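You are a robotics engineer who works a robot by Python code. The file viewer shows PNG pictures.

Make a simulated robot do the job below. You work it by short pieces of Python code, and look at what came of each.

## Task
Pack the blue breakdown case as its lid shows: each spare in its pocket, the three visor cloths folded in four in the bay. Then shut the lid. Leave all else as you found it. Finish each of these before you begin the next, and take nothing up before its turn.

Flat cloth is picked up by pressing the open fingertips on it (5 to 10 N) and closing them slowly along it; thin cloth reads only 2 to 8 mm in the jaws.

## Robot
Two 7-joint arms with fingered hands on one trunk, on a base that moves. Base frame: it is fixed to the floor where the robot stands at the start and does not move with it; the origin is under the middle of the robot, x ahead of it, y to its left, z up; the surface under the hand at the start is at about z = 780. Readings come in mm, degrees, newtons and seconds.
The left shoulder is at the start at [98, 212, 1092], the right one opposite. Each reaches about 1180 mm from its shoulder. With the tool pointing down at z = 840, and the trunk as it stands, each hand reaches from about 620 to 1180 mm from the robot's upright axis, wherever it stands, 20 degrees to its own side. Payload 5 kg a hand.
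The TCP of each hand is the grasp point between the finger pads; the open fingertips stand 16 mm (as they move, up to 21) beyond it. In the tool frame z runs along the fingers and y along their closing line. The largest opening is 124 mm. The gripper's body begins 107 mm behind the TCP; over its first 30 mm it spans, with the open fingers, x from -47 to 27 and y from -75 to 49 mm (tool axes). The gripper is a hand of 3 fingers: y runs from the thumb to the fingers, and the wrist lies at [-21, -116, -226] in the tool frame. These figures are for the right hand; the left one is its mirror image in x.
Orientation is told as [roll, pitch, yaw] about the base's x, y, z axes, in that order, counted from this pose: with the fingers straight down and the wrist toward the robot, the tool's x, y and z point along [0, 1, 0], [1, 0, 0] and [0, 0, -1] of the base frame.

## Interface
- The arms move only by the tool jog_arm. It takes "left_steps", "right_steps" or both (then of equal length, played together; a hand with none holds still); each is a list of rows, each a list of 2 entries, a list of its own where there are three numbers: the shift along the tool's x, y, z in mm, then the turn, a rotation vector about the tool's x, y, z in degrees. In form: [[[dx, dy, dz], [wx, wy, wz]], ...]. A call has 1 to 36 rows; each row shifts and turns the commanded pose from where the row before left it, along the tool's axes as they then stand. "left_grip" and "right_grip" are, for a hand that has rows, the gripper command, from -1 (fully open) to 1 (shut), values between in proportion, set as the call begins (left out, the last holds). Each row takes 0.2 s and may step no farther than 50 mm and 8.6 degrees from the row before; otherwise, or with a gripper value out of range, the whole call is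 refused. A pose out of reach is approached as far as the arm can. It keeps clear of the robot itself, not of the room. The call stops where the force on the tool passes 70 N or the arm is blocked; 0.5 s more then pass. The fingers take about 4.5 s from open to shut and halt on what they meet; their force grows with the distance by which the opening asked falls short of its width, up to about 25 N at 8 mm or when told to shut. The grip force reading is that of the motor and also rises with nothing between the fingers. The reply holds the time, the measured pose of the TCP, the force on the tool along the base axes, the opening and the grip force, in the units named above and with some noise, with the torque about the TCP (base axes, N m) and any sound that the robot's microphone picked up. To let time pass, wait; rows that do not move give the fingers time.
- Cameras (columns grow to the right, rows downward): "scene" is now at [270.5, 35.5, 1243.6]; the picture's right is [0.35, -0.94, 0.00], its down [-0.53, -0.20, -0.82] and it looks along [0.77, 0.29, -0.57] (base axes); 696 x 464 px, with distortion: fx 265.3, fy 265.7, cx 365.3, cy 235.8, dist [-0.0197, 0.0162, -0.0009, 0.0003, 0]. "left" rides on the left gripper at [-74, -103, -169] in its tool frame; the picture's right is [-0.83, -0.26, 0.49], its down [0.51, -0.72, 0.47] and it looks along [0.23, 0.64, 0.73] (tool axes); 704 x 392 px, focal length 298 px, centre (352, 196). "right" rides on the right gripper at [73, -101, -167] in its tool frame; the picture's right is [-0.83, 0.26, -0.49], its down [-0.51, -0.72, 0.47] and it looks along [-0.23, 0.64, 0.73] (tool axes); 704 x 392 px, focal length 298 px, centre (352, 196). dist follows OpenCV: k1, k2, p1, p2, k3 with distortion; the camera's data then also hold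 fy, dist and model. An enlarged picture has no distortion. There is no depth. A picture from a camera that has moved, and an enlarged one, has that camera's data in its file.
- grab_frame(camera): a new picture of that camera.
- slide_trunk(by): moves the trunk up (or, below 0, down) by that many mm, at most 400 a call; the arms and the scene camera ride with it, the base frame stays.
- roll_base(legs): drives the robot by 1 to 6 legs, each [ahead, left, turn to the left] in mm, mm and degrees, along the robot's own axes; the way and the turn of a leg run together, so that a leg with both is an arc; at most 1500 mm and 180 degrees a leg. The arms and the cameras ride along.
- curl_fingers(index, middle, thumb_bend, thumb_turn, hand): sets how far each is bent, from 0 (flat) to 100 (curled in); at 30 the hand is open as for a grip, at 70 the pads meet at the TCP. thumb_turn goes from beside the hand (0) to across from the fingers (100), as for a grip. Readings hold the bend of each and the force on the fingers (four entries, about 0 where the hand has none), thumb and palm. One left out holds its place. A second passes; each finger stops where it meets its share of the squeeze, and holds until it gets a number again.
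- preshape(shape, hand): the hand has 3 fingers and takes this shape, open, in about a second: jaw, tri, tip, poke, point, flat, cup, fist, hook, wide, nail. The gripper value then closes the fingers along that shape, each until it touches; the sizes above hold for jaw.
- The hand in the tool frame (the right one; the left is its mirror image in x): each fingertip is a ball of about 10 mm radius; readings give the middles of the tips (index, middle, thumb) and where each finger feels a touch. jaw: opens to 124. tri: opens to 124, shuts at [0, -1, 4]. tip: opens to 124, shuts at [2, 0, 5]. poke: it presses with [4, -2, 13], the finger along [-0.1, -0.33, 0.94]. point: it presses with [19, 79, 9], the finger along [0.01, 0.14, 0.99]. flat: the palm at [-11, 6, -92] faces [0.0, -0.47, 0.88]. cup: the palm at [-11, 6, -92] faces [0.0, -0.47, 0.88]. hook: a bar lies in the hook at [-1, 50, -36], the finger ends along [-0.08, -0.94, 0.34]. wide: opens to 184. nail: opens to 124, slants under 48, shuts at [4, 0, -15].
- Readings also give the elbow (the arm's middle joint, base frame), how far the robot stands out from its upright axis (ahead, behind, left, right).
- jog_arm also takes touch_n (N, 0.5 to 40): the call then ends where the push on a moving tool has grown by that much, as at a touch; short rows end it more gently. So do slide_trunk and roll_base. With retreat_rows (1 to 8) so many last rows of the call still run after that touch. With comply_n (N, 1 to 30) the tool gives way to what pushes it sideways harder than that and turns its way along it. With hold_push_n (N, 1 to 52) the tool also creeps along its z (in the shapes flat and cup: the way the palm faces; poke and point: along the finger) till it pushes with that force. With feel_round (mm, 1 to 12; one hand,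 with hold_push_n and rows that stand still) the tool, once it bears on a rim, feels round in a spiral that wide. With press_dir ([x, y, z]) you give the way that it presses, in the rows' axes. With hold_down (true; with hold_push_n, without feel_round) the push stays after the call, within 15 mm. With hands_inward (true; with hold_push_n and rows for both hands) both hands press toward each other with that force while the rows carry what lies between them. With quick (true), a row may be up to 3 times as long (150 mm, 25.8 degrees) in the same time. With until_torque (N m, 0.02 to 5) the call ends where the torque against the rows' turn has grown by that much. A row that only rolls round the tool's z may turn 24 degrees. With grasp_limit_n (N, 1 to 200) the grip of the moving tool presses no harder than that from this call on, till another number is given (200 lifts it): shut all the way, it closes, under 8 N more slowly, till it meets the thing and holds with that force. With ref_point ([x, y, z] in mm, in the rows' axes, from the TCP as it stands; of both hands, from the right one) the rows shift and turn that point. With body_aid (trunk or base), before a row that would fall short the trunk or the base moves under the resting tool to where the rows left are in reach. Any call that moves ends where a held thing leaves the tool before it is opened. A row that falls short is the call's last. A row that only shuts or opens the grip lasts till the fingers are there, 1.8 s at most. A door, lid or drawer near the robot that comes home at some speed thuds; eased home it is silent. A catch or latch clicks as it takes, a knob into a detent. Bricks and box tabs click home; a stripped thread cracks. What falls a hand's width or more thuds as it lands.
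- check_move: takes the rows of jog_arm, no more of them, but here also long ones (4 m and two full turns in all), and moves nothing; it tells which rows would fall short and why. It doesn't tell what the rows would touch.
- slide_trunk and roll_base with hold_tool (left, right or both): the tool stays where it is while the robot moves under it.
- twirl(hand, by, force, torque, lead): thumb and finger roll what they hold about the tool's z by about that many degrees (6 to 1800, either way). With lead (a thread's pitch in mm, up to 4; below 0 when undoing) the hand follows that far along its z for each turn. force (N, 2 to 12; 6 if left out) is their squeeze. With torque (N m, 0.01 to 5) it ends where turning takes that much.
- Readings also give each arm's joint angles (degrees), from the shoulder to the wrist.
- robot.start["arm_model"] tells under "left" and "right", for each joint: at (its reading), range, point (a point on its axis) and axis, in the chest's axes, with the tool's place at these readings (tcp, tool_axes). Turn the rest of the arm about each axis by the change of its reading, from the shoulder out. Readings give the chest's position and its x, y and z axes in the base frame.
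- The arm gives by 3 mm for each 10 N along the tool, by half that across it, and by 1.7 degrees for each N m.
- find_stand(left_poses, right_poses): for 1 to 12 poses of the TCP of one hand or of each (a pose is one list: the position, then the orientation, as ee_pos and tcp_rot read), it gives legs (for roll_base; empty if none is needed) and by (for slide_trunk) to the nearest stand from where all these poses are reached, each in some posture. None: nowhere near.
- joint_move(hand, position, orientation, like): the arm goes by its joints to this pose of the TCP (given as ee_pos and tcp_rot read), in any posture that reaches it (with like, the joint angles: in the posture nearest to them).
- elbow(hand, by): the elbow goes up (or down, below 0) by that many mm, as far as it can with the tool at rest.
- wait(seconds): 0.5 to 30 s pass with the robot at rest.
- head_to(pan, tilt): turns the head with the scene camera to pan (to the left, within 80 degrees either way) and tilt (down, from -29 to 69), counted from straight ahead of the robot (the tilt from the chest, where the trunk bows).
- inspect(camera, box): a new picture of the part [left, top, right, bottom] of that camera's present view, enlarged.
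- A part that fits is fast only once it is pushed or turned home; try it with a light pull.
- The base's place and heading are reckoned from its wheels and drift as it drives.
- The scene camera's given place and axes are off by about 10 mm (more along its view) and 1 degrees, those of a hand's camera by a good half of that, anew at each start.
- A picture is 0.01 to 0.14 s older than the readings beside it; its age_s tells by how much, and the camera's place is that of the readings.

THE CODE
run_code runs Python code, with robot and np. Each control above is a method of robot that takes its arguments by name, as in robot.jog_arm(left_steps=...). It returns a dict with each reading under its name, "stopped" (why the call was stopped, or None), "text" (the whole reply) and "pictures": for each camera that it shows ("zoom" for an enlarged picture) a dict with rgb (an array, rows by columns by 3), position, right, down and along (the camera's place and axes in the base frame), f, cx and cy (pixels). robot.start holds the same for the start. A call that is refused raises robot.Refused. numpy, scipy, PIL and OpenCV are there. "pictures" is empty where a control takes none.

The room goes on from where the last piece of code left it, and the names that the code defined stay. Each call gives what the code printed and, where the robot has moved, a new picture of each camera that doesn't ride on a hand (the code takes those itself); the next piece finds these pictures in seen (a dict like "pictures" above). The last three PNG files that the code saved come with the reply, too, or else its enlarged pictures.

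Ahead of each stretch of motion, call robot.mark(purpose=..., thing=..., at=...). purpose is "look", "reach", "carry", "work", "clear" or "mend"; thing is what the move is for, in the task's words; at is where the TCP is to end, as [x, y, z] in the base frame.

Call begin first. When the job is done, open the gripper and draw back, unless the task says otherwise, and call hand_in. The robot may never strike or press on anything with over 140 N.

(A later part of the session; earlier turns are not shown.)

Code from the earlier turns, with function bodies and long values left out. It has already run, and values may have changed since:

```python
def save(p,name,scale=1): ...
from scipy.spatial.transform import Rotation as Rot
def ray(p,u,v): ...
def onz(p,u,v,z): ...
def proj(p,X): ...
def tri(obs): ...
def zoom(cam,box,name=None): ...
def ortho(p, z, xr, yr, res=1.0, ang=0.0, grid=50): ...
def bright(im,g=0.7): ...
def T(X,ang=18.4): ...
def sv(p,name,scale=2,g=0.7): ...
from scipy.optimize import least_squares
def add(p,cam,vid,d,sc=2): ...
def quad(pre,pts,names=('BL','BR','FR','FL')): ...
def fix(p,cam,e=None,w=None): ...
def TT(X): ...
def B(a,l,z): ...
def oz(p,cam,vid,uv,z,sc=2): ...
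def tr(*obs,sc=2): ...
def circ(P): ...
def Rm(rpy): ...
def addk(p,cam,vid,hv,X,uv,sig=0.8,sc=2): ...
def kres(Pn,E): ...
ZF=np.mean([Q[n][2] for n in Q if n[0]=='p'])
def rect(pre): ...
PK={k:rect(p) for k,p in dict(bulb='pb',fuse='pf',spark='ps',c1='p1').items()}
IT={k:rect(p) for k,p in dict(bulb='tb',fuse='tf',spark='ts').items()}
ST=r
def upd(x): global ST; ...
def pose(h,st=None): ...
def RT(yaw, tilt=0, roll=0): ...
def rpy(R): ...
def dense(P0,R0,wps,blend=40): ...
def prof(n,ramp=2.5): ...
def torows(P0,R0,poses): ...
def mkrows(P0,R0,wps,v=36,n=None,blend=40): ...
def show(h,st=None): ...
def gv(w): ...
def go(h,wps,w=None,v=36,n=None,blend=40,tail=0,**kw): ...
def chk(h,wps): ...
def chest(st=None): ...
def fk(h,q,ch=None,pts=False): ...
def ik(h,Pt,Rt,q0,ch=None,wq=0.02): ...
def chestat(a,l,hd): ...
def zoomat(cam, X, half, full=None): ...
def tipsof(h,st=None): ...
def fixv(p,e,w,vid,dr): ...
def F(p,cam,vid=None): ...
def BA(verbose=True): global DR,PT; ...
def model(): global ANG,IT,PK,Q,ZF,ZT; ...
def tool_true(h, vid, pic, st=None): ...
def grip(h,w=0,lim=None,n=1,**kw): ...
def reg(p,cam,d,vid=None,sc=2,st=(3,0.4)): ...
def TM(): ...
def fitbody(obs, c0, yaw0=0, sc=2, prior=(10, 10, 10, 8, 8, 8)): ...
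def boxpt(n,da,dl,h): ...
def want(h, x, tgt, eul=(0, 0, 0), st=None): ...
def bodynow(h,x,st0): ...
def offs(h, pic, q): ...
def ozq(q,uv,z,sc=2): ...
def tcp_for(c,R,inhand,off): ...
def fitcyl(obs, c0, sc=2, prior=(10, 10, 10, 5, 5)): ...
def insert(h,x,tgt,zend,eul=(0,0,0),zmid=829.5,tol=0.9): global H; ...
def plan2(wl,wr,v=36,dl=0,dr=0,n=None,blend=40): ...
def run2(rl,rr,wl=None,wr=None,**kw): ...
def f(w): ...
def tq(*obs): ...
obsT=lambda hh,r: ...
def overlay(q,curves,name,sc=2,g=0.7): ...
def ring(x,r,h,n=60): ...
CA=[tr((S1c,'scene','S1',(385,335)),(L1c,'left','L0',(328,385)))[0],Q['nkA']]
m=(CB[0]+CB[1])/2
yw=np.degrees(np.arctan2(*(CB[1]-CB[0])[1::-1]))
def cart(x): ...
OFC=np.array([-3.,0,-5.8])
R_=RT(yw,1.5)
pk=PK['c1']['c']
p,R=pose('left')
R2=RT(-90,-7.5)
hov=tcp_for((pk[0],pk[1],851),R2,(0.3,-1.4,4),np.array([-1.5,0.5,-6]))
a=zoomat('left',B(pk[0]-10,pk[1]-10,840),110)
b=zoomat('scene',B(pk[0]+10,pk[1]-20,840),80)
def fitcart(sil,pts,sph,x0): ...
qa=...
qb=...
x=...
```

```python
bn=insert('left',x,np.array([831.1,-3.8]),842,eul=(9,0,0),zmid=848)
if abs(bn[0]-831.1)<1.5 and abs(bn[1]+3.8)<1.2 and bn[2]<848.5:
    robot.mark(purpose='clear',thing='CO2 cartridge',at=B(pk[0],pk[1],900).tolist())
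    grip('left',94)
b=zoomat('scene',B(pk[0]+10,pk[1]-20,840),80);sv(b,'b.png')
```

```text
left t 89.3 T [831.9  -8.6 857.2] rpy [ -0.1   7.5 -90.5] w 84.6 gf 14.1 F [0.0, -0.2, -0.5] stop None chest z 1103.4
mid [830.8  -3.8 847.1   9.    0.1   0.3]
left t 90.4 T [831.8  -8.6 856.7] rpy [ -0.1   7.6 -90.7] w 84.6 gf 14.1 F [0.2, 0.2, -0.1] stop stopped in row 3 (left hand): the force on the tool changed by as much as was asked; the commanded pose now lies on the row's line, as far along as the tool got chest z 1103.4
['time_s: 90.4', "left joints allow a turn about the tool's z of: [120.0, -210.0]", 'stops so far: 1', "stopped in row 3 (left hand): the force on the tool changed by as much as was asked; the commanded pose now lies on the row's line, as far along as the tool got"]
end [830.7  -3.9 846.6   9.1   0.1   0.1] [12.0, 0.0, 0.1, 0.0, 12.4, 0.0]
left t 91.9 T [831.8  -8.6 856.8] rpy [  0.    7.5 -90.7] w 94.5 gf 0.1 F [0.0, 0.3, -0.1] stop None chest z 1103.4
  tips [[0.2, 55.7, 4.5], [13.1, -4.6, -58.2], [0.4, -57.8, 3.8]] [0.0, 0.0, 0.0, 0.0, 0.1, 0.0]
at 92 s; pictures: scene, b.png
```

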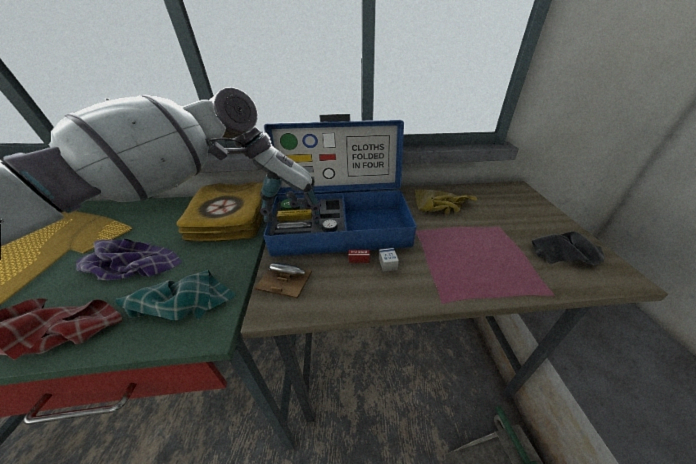

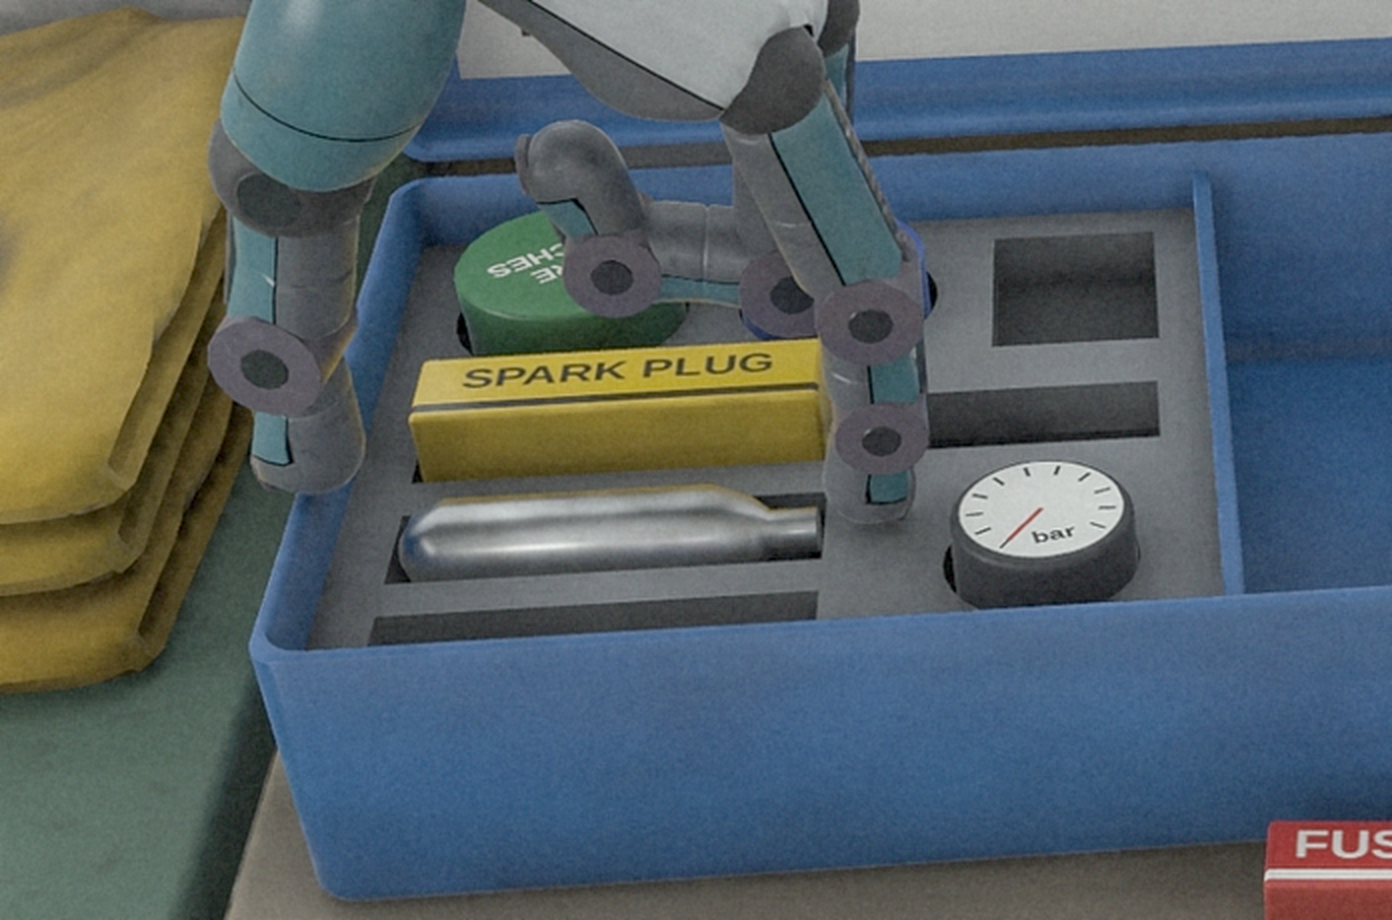

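```python
m=(CA[0]+CA[1])/2;yw=np.degrees(np.arctan2(*(CA[1]-CA[0])[1::-1]));R_=RT(yw,1.3)
robot.mark(purpose='reach',thing='second CO2 cartridge',at=B(m[0],m[1],805).tolist())
p,R=pose('left');gp=tcp_for((m[0],m[1],794.5),R_,(0,0,4.5),OFC)
go('left',[(p+[0,0,40],R),(gp+[0,0,92],R_),(gp+[0,0,25],R_),(gp,R_)],w=104,v=22,blend=25)
grip('left',0,14,n=2);print(ST.get('left_touch'))
tc=ST.get('left_touch');pk=PK['c2']['c']
if tc and tc[0] and tc[2] and 81<ST['left_grip_width']<88 and abs(tc[0][0])<3 and abs(tc[2][0])<3:
    robot.mark(purpose='carry',thing='second CO2 cartridge',at=B(pk[0],pk[1],855).tolist())
    p,R=pose('left');R2=RT(-90.7,-7.5);hov=B(831.8-36.4,-8.6,861)
    go('left',[(p+[0,0,90],R),(hov+[0,0,32],R2),(hov,R2)],v=24,blend=25)
    print(ST['left_fingertips'],ST.get('left_touch'))
a=zoomat('left',B(pk[0]-10,pk[1]-10,840),110);b=zoomat('scene',B(pk[0]+30,pk[1]-20,840),80)
sv(a,'a.png');sv(b,'b.png')
```

```text
left t 95.1 T [710.9   2.6 804.9] rpy [   0.2   -1.2 -110.1] w 104.7 gf 0.1 F [0.1, 0.1, 0.0] stop None chest z 1103.5
left t 97.0 T [711.    2.7 804.7] rpy [   0.2   -1.2 -110.1] w 82.5 gf 14.4 F [0.4, 0.0, -0.2] stop None chest z 1103.5
  tips [[-0.1, 49.5, 4.6], [13.0, -4.9, -67.2], [-0.6, -53.1, 3.8]] [13.7, 0.1, 0.1, 0.0, 13.5, 0.1]
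[[0.7, 42.4, 4.9], None, [0.5, -45.1, 4.5]]
left t 99.9 T [795.4  -8.7 860.7] rpy [ -0.3   7.6 -90.9] w 82.5 gf 13.6 F [-0.1, -0.1, -0.8] stop None chest z 1103.1
[[-0.1, 49.5, 4.6], [12.7, -3.7, -70.6], [-0.6, -53.1, 3.8]] [[0.2, 42.9, 5.4], None, [-0.8, -45.3, 4.1]]
at 100 s; pictures: scene, a.png, b.png
```

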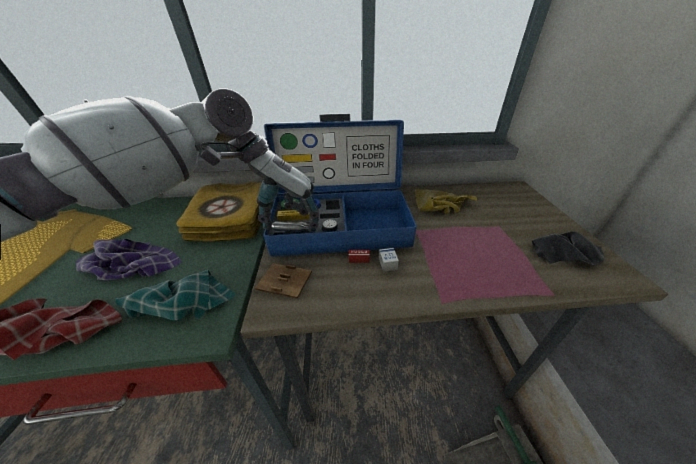

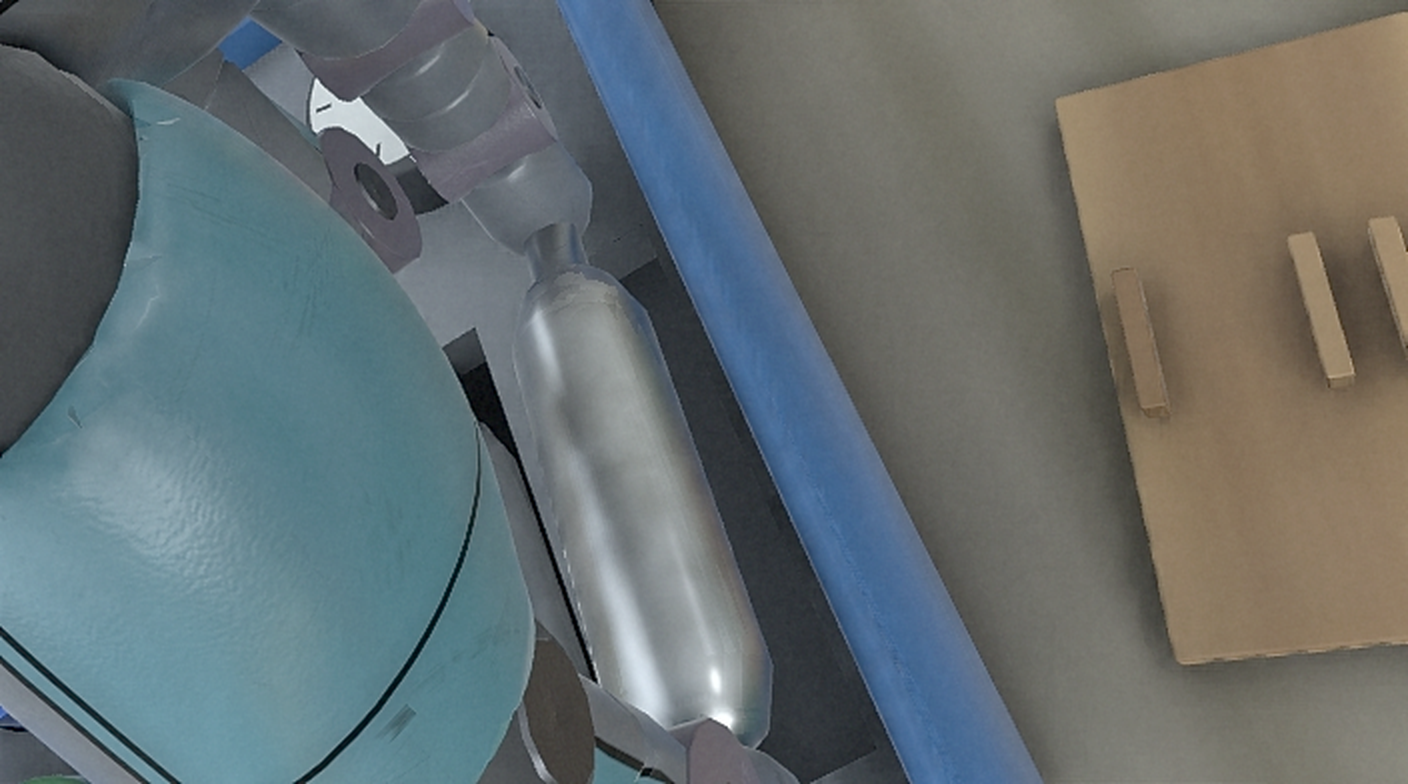

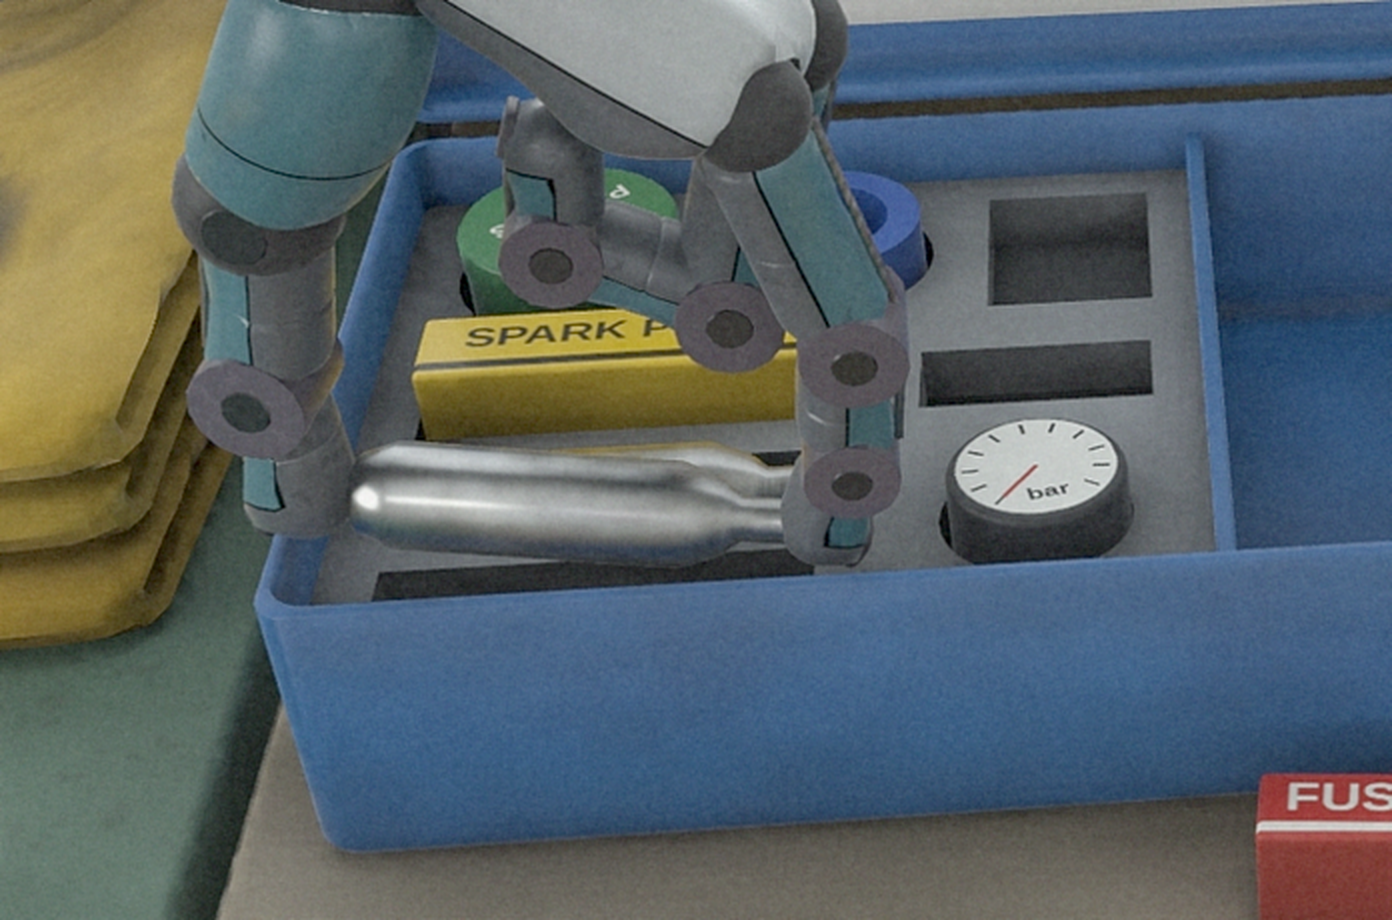

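```python
PT['p2FR']=B(782.4,-50.3,ZF);PT['p2FL']=B(782.3,41.0,ZF)
qa=reg(a,'left',dict(p1FR=(476,327),p2FR=(657,258),p2FL=(877,747),rkBR=(1056,99)),st=(5,.3))
qb=reg(b,'scene',dict(pbBL=(990,200),pbBR=(1146,193),pbFR=(1151,297),pbFL=(988,305),pfBL=(921,353),pfFR=(1153,394),p2BL=(378,573)),'S2',st=(1,.1))
offs('left',a,qa)
x=fitcart([(qa,11,[(514,370),(596,672),(651,322),(772,668)]),(qb,11,[(405,444),(670,458),(405,547),(675,564)]),(qb,4.4,[(765,498),(760,541)])],[(qa,-44.2,(553,238))],[(qb,(350,494))],np.r_[795,-4,851,9,0,0])
if abs(x[0]-794.7)<2.5 and abs(x[1]+3.8)<2.5:
    H=ST
    go('left',[want('left',x,(794.9,-3.8,844),(9,0,0),st=H)],n=4,touch_n=3)
    bn=bodynow('left',x,H);print(bn)
    if abs(bn[0]-794.9)<1.5 and abs(bn[1]+3.8)<1.0:
        robot.mark(purpose='clear',thing='second CO2 cartridge',at=B(pk[0],pk[1],900).tolist())
        grip('left',94)
b=zoomat('scene',B(pk[0]+30,pk[1]-20,840),80);sv(b,'b.png');a=zoomat('left',B(pk[0]-10,pk[1]-10,840),110);sv(a,'a.png')
```

```text
reg left [-2.85, -0.95, -4.53, 0.05, -0.13, 0.28] max px 16.8
reg scene [0.11, 0.09, -0.06, -0.03, -0.01, 0.01] max px 0.7
tool offset [-2.2  0.1 -4.4]
cart [794.23, -5.38, 850.4, 9.47, 0.0, 0.05] [ 0.7  0.2  1.2  0.3 -3.3  0.7 -0.7 -1.9  0.1  0.3 -2.4 -0.9 -1.8]
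left t 101.3 T [795.8  -7.4 857. ] rpy [ -0.3   7.2 -90.9] w 82.5 gf 13.6 F [0.3, -0.2, -0.1] stop stopped in row 4 (left hand): the force on the tool changed by as much as was asked; the commanded pose now lies on the row's line, as far along as the tool got chest z 1103.1
['time_s: 101.3', "left joints allow a turn about the tool's z of: [130.0, -220.0]", 'stops so far: 1', "stopped in row 4 (left hand): the force on the tool changed by as much as was asked; the commanded pose now lies on the row's line, as far along as the tool got"]
[794.5  -4.1 846.7   9.1   0.    0. ]
left t 102.8 T [795.8  -7.5 857.1] rpy [ -0.3   7.1 -90.9] w 93.4 gf 0.0 F [0.2, -0.1, -0.1] stop None chest z 1103.1
  tips [[0.2, 55.9, 4.7], [12.9, -4.7, -58.0], [-0.1, -58.4, 4.2]] [0.1, 0.1, 0.0, 0.0, 0.0, 0.1]
at 103 s; pictures: scene, b.png, a.png
```

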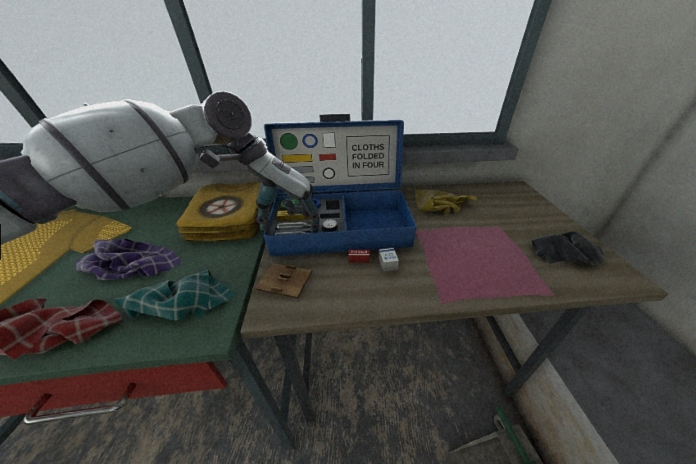

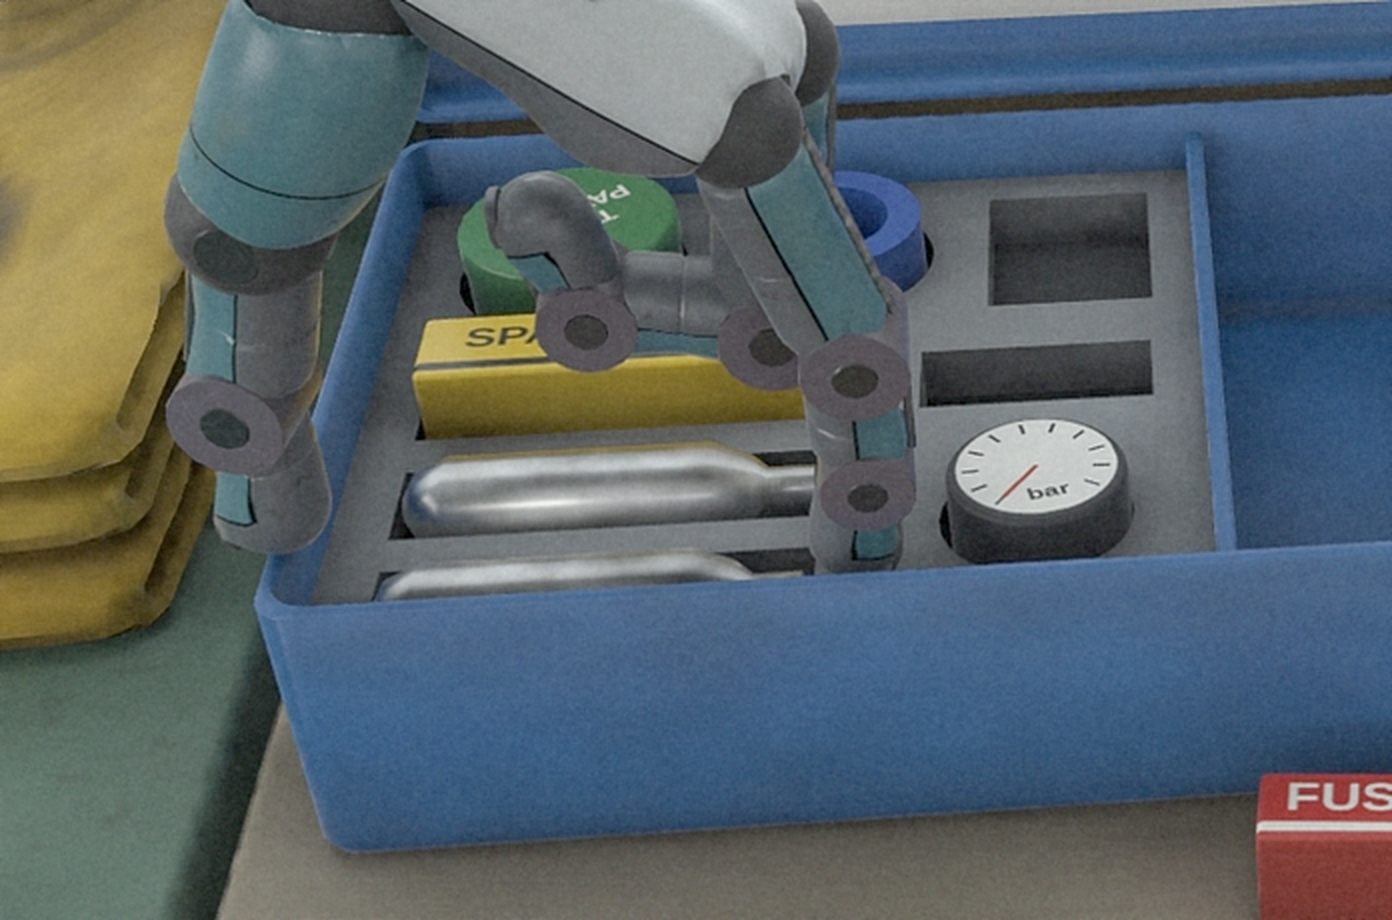

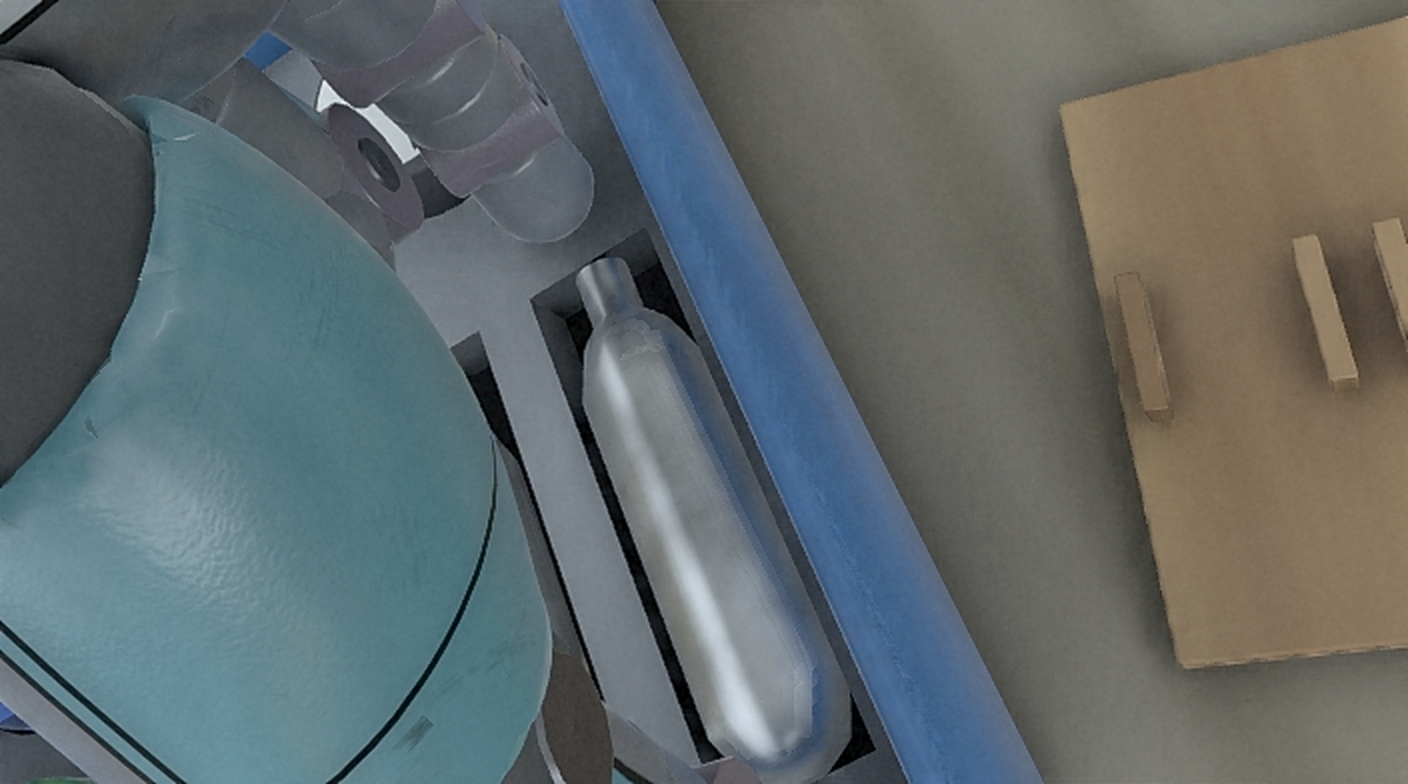

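```python
c=IT['bulb']['c'];R_=RT(-90+IT['bulb']['yaw']);OFB=np.array([-1.5,0.3,-6])
robot.mark(purpose='reach',thing='bulb box',at=B(c[0],c[1],813).tolist())
p,R=pose('left');gp=tcp_for((c[0],c[1],802.5),R_,(0,-1,4.3),OFB)
go('left',[(p+[0,0,42],R),(gp+[0,0,82],R_),(gp+[0,0,24],R_)],w=47,v=24,blend=25)
print(ST['left_fingertips'])
a=zoomat('left',B(c[0],c[1]+15,800),110);b=zoomat('scene',B(c[0],c[1]+20,810),70)
sv(a,'a.png');sv(b,'b.png')
```

```text
left t 106.6 T [ 720.3 -235.4  835.9] rpy [  0.2  -0.1 -86.3] w 46.8 gf 0.2 F [0.1, -0.1, -0.2] stop None chest z 1102.9
[[-0.7, 32.7, 4.8], [13.2, -4.3, -57.0], [0.8, -34.4, 4.4]]
at 107 s; pictures: scene, a.png, b.png
```

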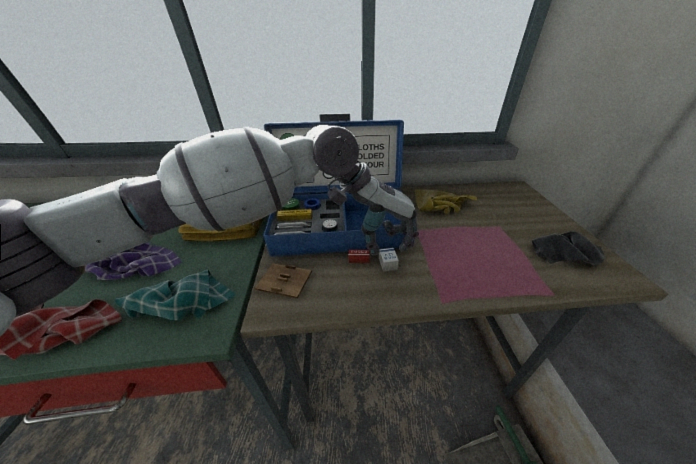

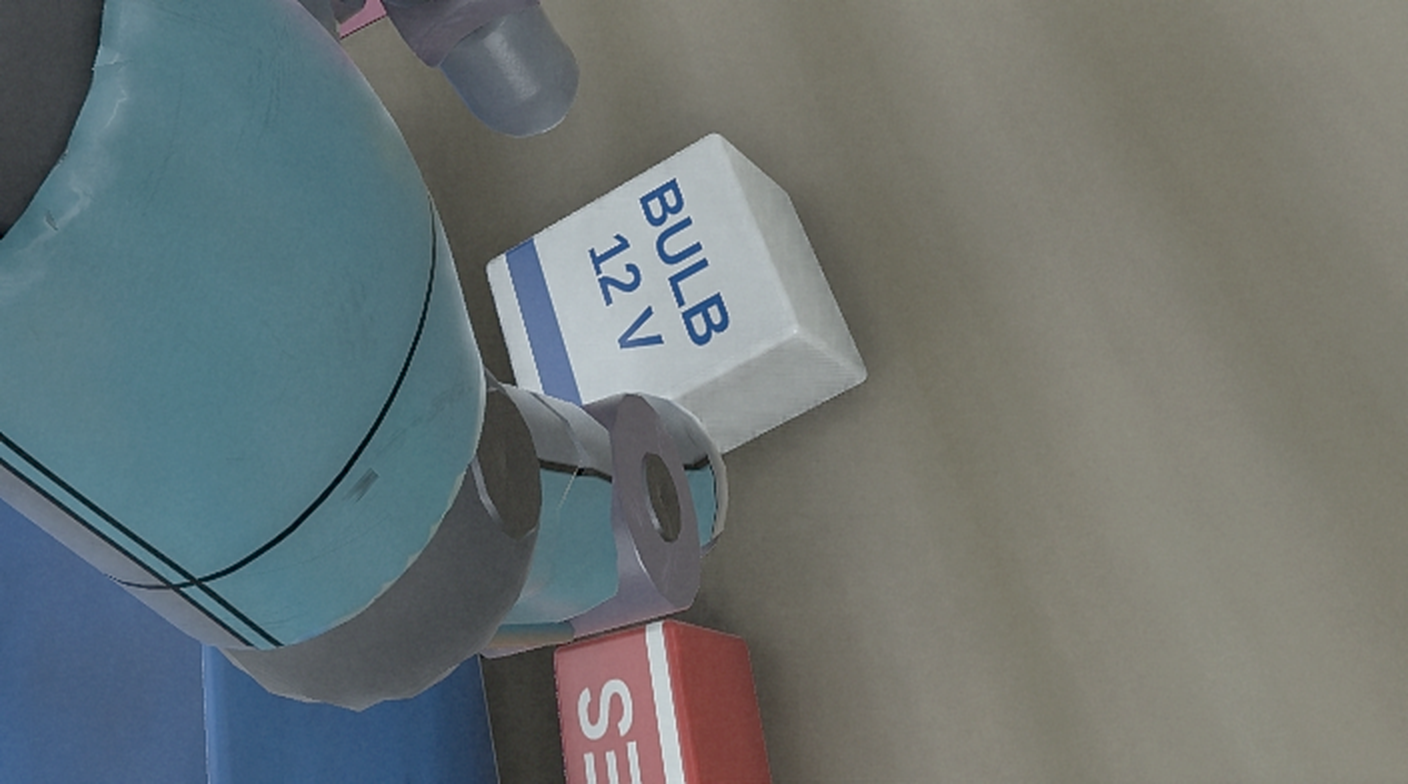

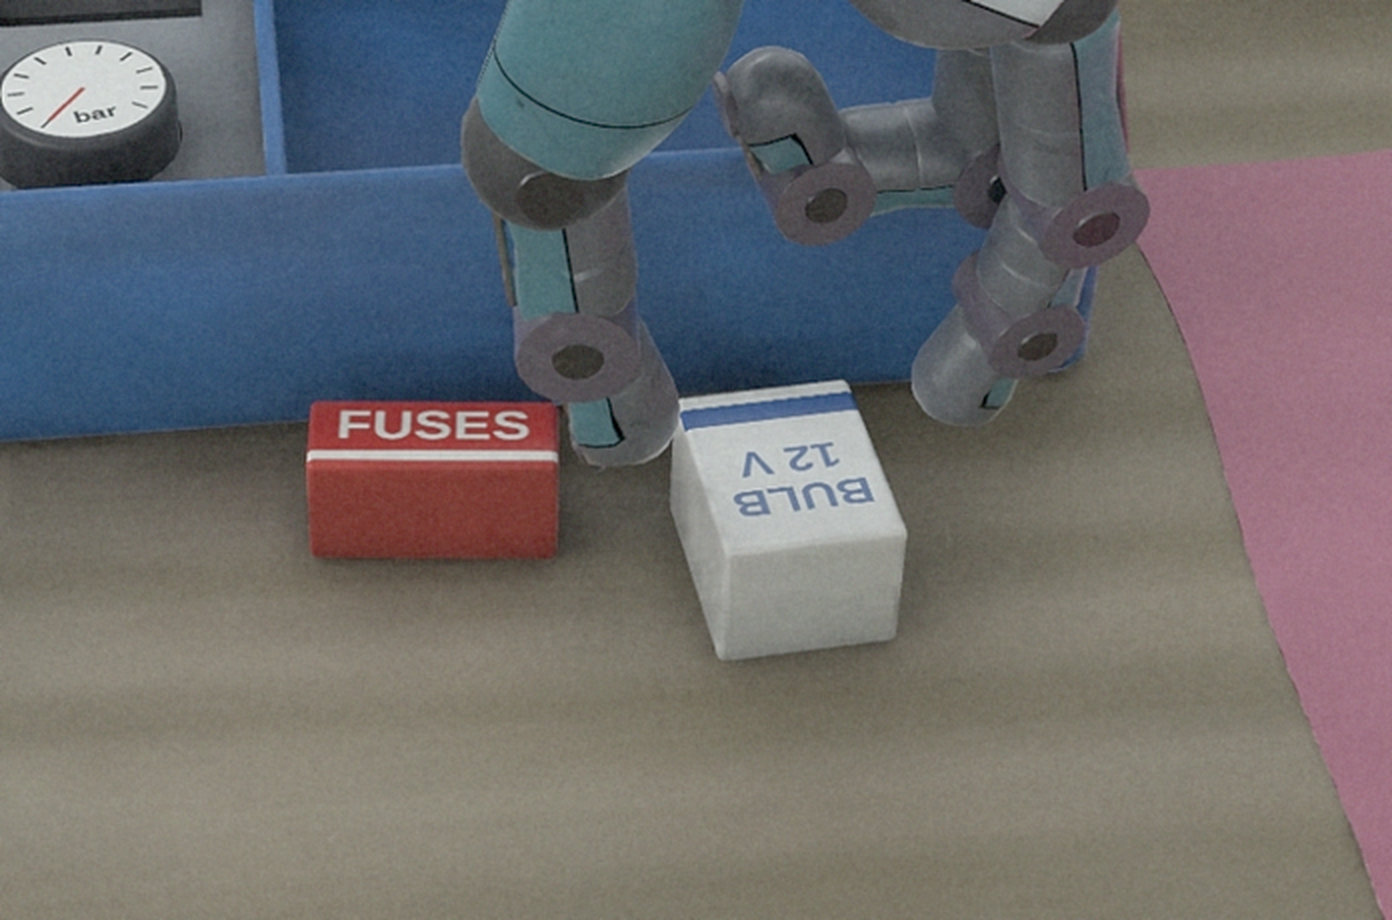

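```python
qa=reg(a,'left',dict(tbBR=(486,264),tbFR=(716,132),tbFL=(797,332),bbFL=(868,377),bbFR=(789,192),tfBR=(555,648),tfFR=(668,618),bfFR=(746,636)),st=(5,.3))
o=offs('left',a,qa);OFB=o+np.array([0.8,0.8,-0.5])
if np.abs(OFB-[-1.5,0.3,-6]).max()<3:
    go('left',[(tcp_for((c[0],c[1],802.6),R_,(0,-1,4.3),OFB),R_)],v=12)
    grip('left',0,12,n=2);print(ST.get('left_touch'))
    pk=PK['bulb']['c']
    if 29<ST['left_grip_width']<38:
        robot.mark(purpose='carry',thing='bulb box',at=B(pk[0],pk[1],856).tolist())
        p,R=pose('left');R2=RT(-90.3);hov=tcp_for((pk[0],pk[1],ZF+6+23.6),R2,(0,-1,4.3),np.array([-1,1,-6.]))
        go('left',[(p+[0,0,100],R),(hov+[0,0,42],R2),(hov,R2)],v=28,blend=30)
        print(ST['left_fingertips'],ST.get('left_touch'))
a=zoomat('left',B(pk[0]-20,pk[1],835),110);b=zoomat('scene',B(pk[0]-20,pk[1]+20,835),80)
sv(a,'a.png');sv(b,'b.png')
```

```text
reg left [-3.03, -1.58, -5.77, -0.22, -0.23, 0.14] max px 1.8
tool offset [-2.5 -1.4 -5.1]
left t 107.3 T [ 722.1 -233.9  812. ] rpy [  0.3  -0.1 -86.3] w 46.8 gf 0.0 F [0.0, 0.0, -0.3] stop None chest z 1102.8
left t 109.0 T [ 721.8 -234.   812.2] rpy [  0.3  -0.1 -86.3] w 32.3 gf 11.5 F [0.2, -0.1, -0.1] stop None chest z 1102.9
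  tips [[-0.6, 26.0, 5.1], [12.9, -5.0, -67.3], [-0.1, -25.3, 3.7]] [10.0, 0.0, 0.0, 0.0, 10.0, 0.0]
[[-1.4, 19.2, 5.5], None, [0.1, -17.2, 4.8]]
left t 112.9 T [ 924.4 -104.8  866.4] rpy [ -0.4   0.1 -90.2] w 32.3 gf 11.9 F [0.1, 0.2, -0.5] stop None chest z 1103.2
[[-0.6, 26.0, 5.1], [12.7, -3.5, -70.2], [-0.1, -25.1, 2.4]] [[-0.9, 19.6, 5.2], None, [0.2, -18.0, 4.3]]
at 113 s; pictures: scene, a.png, b.png
```

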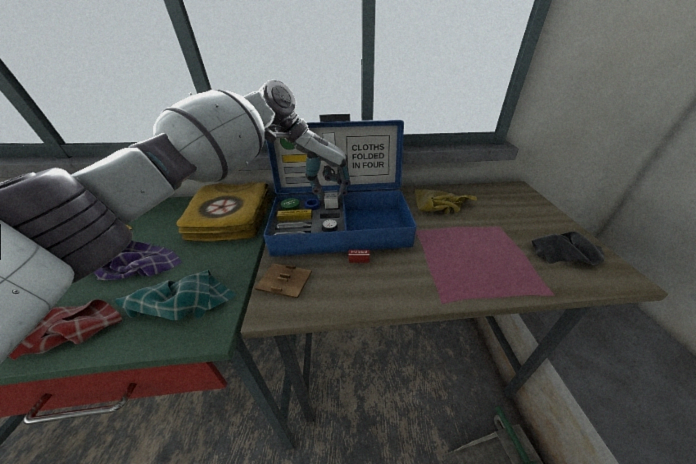

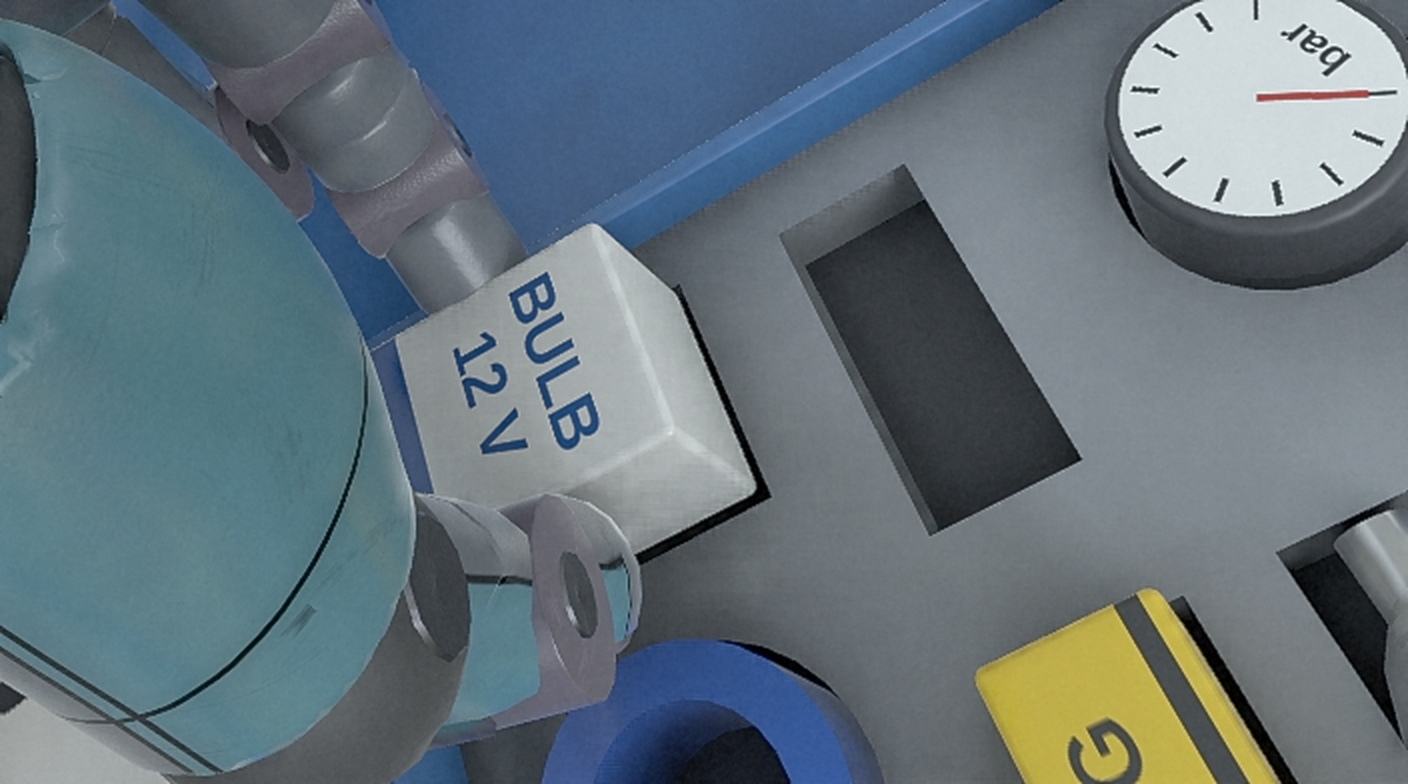

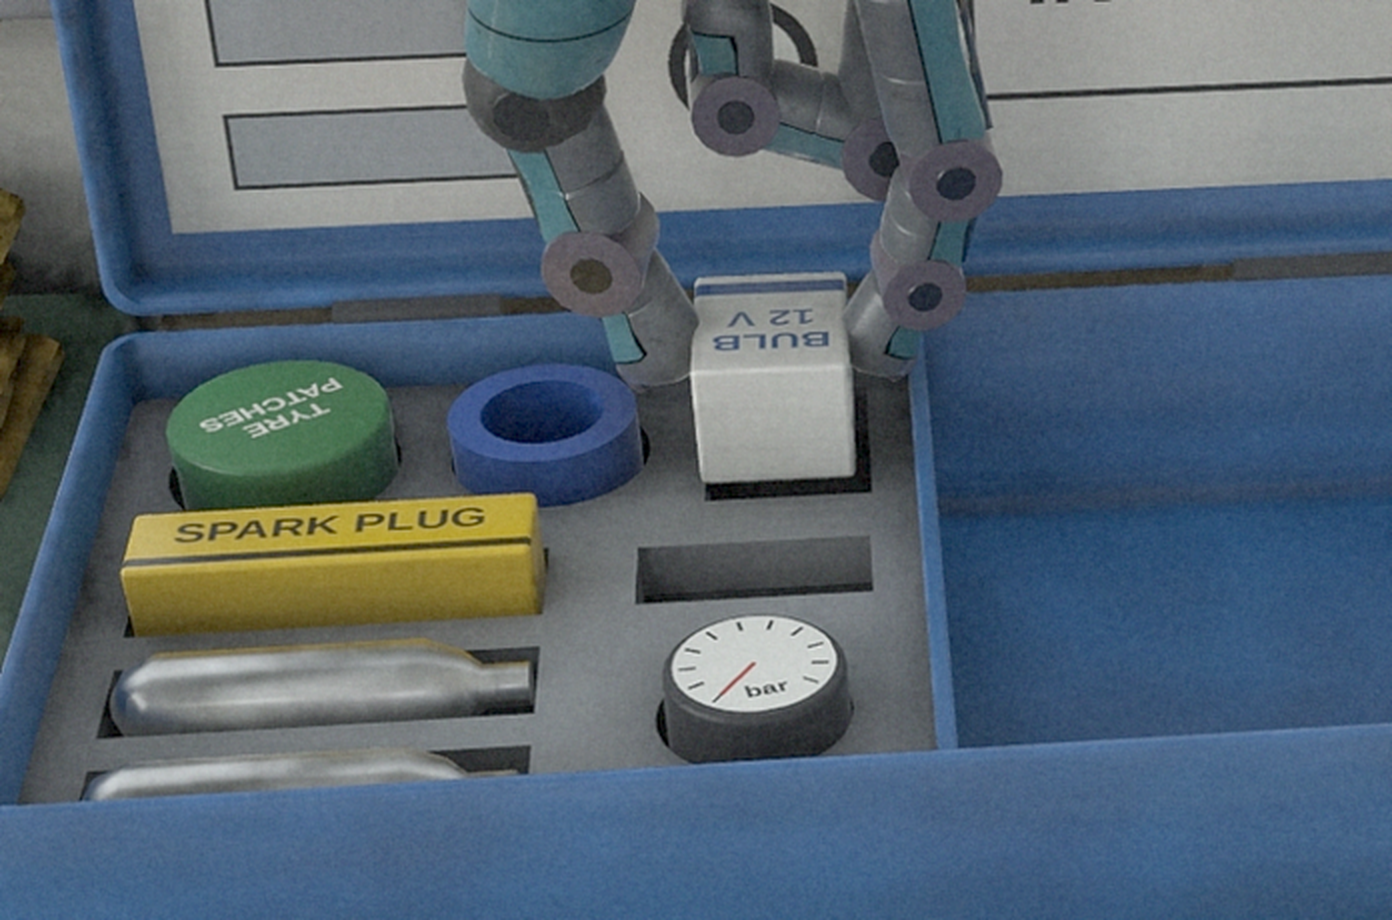

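```python
qa=reg(a,'left',dict(pbFR=(680,286),pbFL=(771,496),pfBR=(779,237),pfFR=(904,163),pfFL=(1082,460),pfBL=(932,535),psFR=(1185,596),p1BR=(1276,552)),st=(5,.4))
qb=reg(b,'scene',dict(pbFR=(871,492),pbFL=(705,501),pfBL=(637,548),pfBR=(871,535),pfFR=(873,590),pfFL=(635,604),p1BR=(540,647),p1FR=(535,713),p1FL=(97,739),p2BR=(531,745)),'S2',st=(1,.1))
dims=(45.3,35.5,28.0)
ob=[(qa,dict(tFR=(595,222),tFL=(671,434),bFL=(758,492),bFR=(676,293))),(qb,dict(tBL=(696,277),tBR=(845,271),tFR=(852,364),tFL=(693,368),bFL=(702,483),bFR=(855,476)))]
x=fitbody([(q,boxpt(n,*dims),uv) for q,d in ob for n,uv in d.items()],[923,-103,832],prior=(10,10,10,4,4,4))
print(PK['bulb'])
```

```text
reg left [-0.44, -1.75, -6.03, 0.35, 0.19, -0.03] max px 2.4
reg scene [-0.13, 0.2, -0.1, 0.01, -0.0, -0.02] max px 0.9
body [922.17, -102.49, 832.24, 1.61, 1.24, -0.26] max px 3.2
{'c': array([ 923.7, -104.5,  826.7]), 'da': np.float64(48.2), 'dl': np.float64(38.6), 'yaw': np.float64(0.3)}
at 113 s; pictures: none, as the robot has not moved
```

```python
x[3:5]*=0.7
bn=insert('left',x,np.array([923.7,-104.5]),818,eul=(0,0,0.2),zmid=829)
a=zoomat('left',B(pk[0]-20,pk[1],835),110);b=zoomat('scene',B(pk[0]-20,pk[1]+20,835),80)
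sv(a,'a.png');sv(b,'b.png')
```

```text
left t 113.7 T [ 924.3 -106.9  862.7] rpy [  0.5  -1.  -89.7] w 32.3 gf 12.2 F [0.5, 0.1, -0.6] stop None chest z 1103.2
mid [ 922.6 -105.3  828.5    0.    -0.     0.2]
left t 115.2 T [ 925.8 -105.1  855.1] rpy [  0.4  -1.  -89.7] w 31.9 gf 12.2 F [0.4, 0.3, 0.1] stop stopped in row 4 (left hand): the force on the tool changed by as much as was asked; the commanded pose now lies on the row's line, as far along as the tool got chest z 1103.6
['time_s: 115.2', "left joints allow a turn about the tool's z of: [40.0, -210.0]", 'stops so far: 1', "stopped in row 4 (left hand): the force on the tool changed by as much as was asked; the commanded pose now lies on the row's line, as far along as the tool got"]
end [ 924.  -103.5  820.9    0.     0.1    0.2] [11.5, 0.0, 0.1, 0.1, 11.0, 0.1]
at 115 s; pictures: scene, a.png, b.png
```

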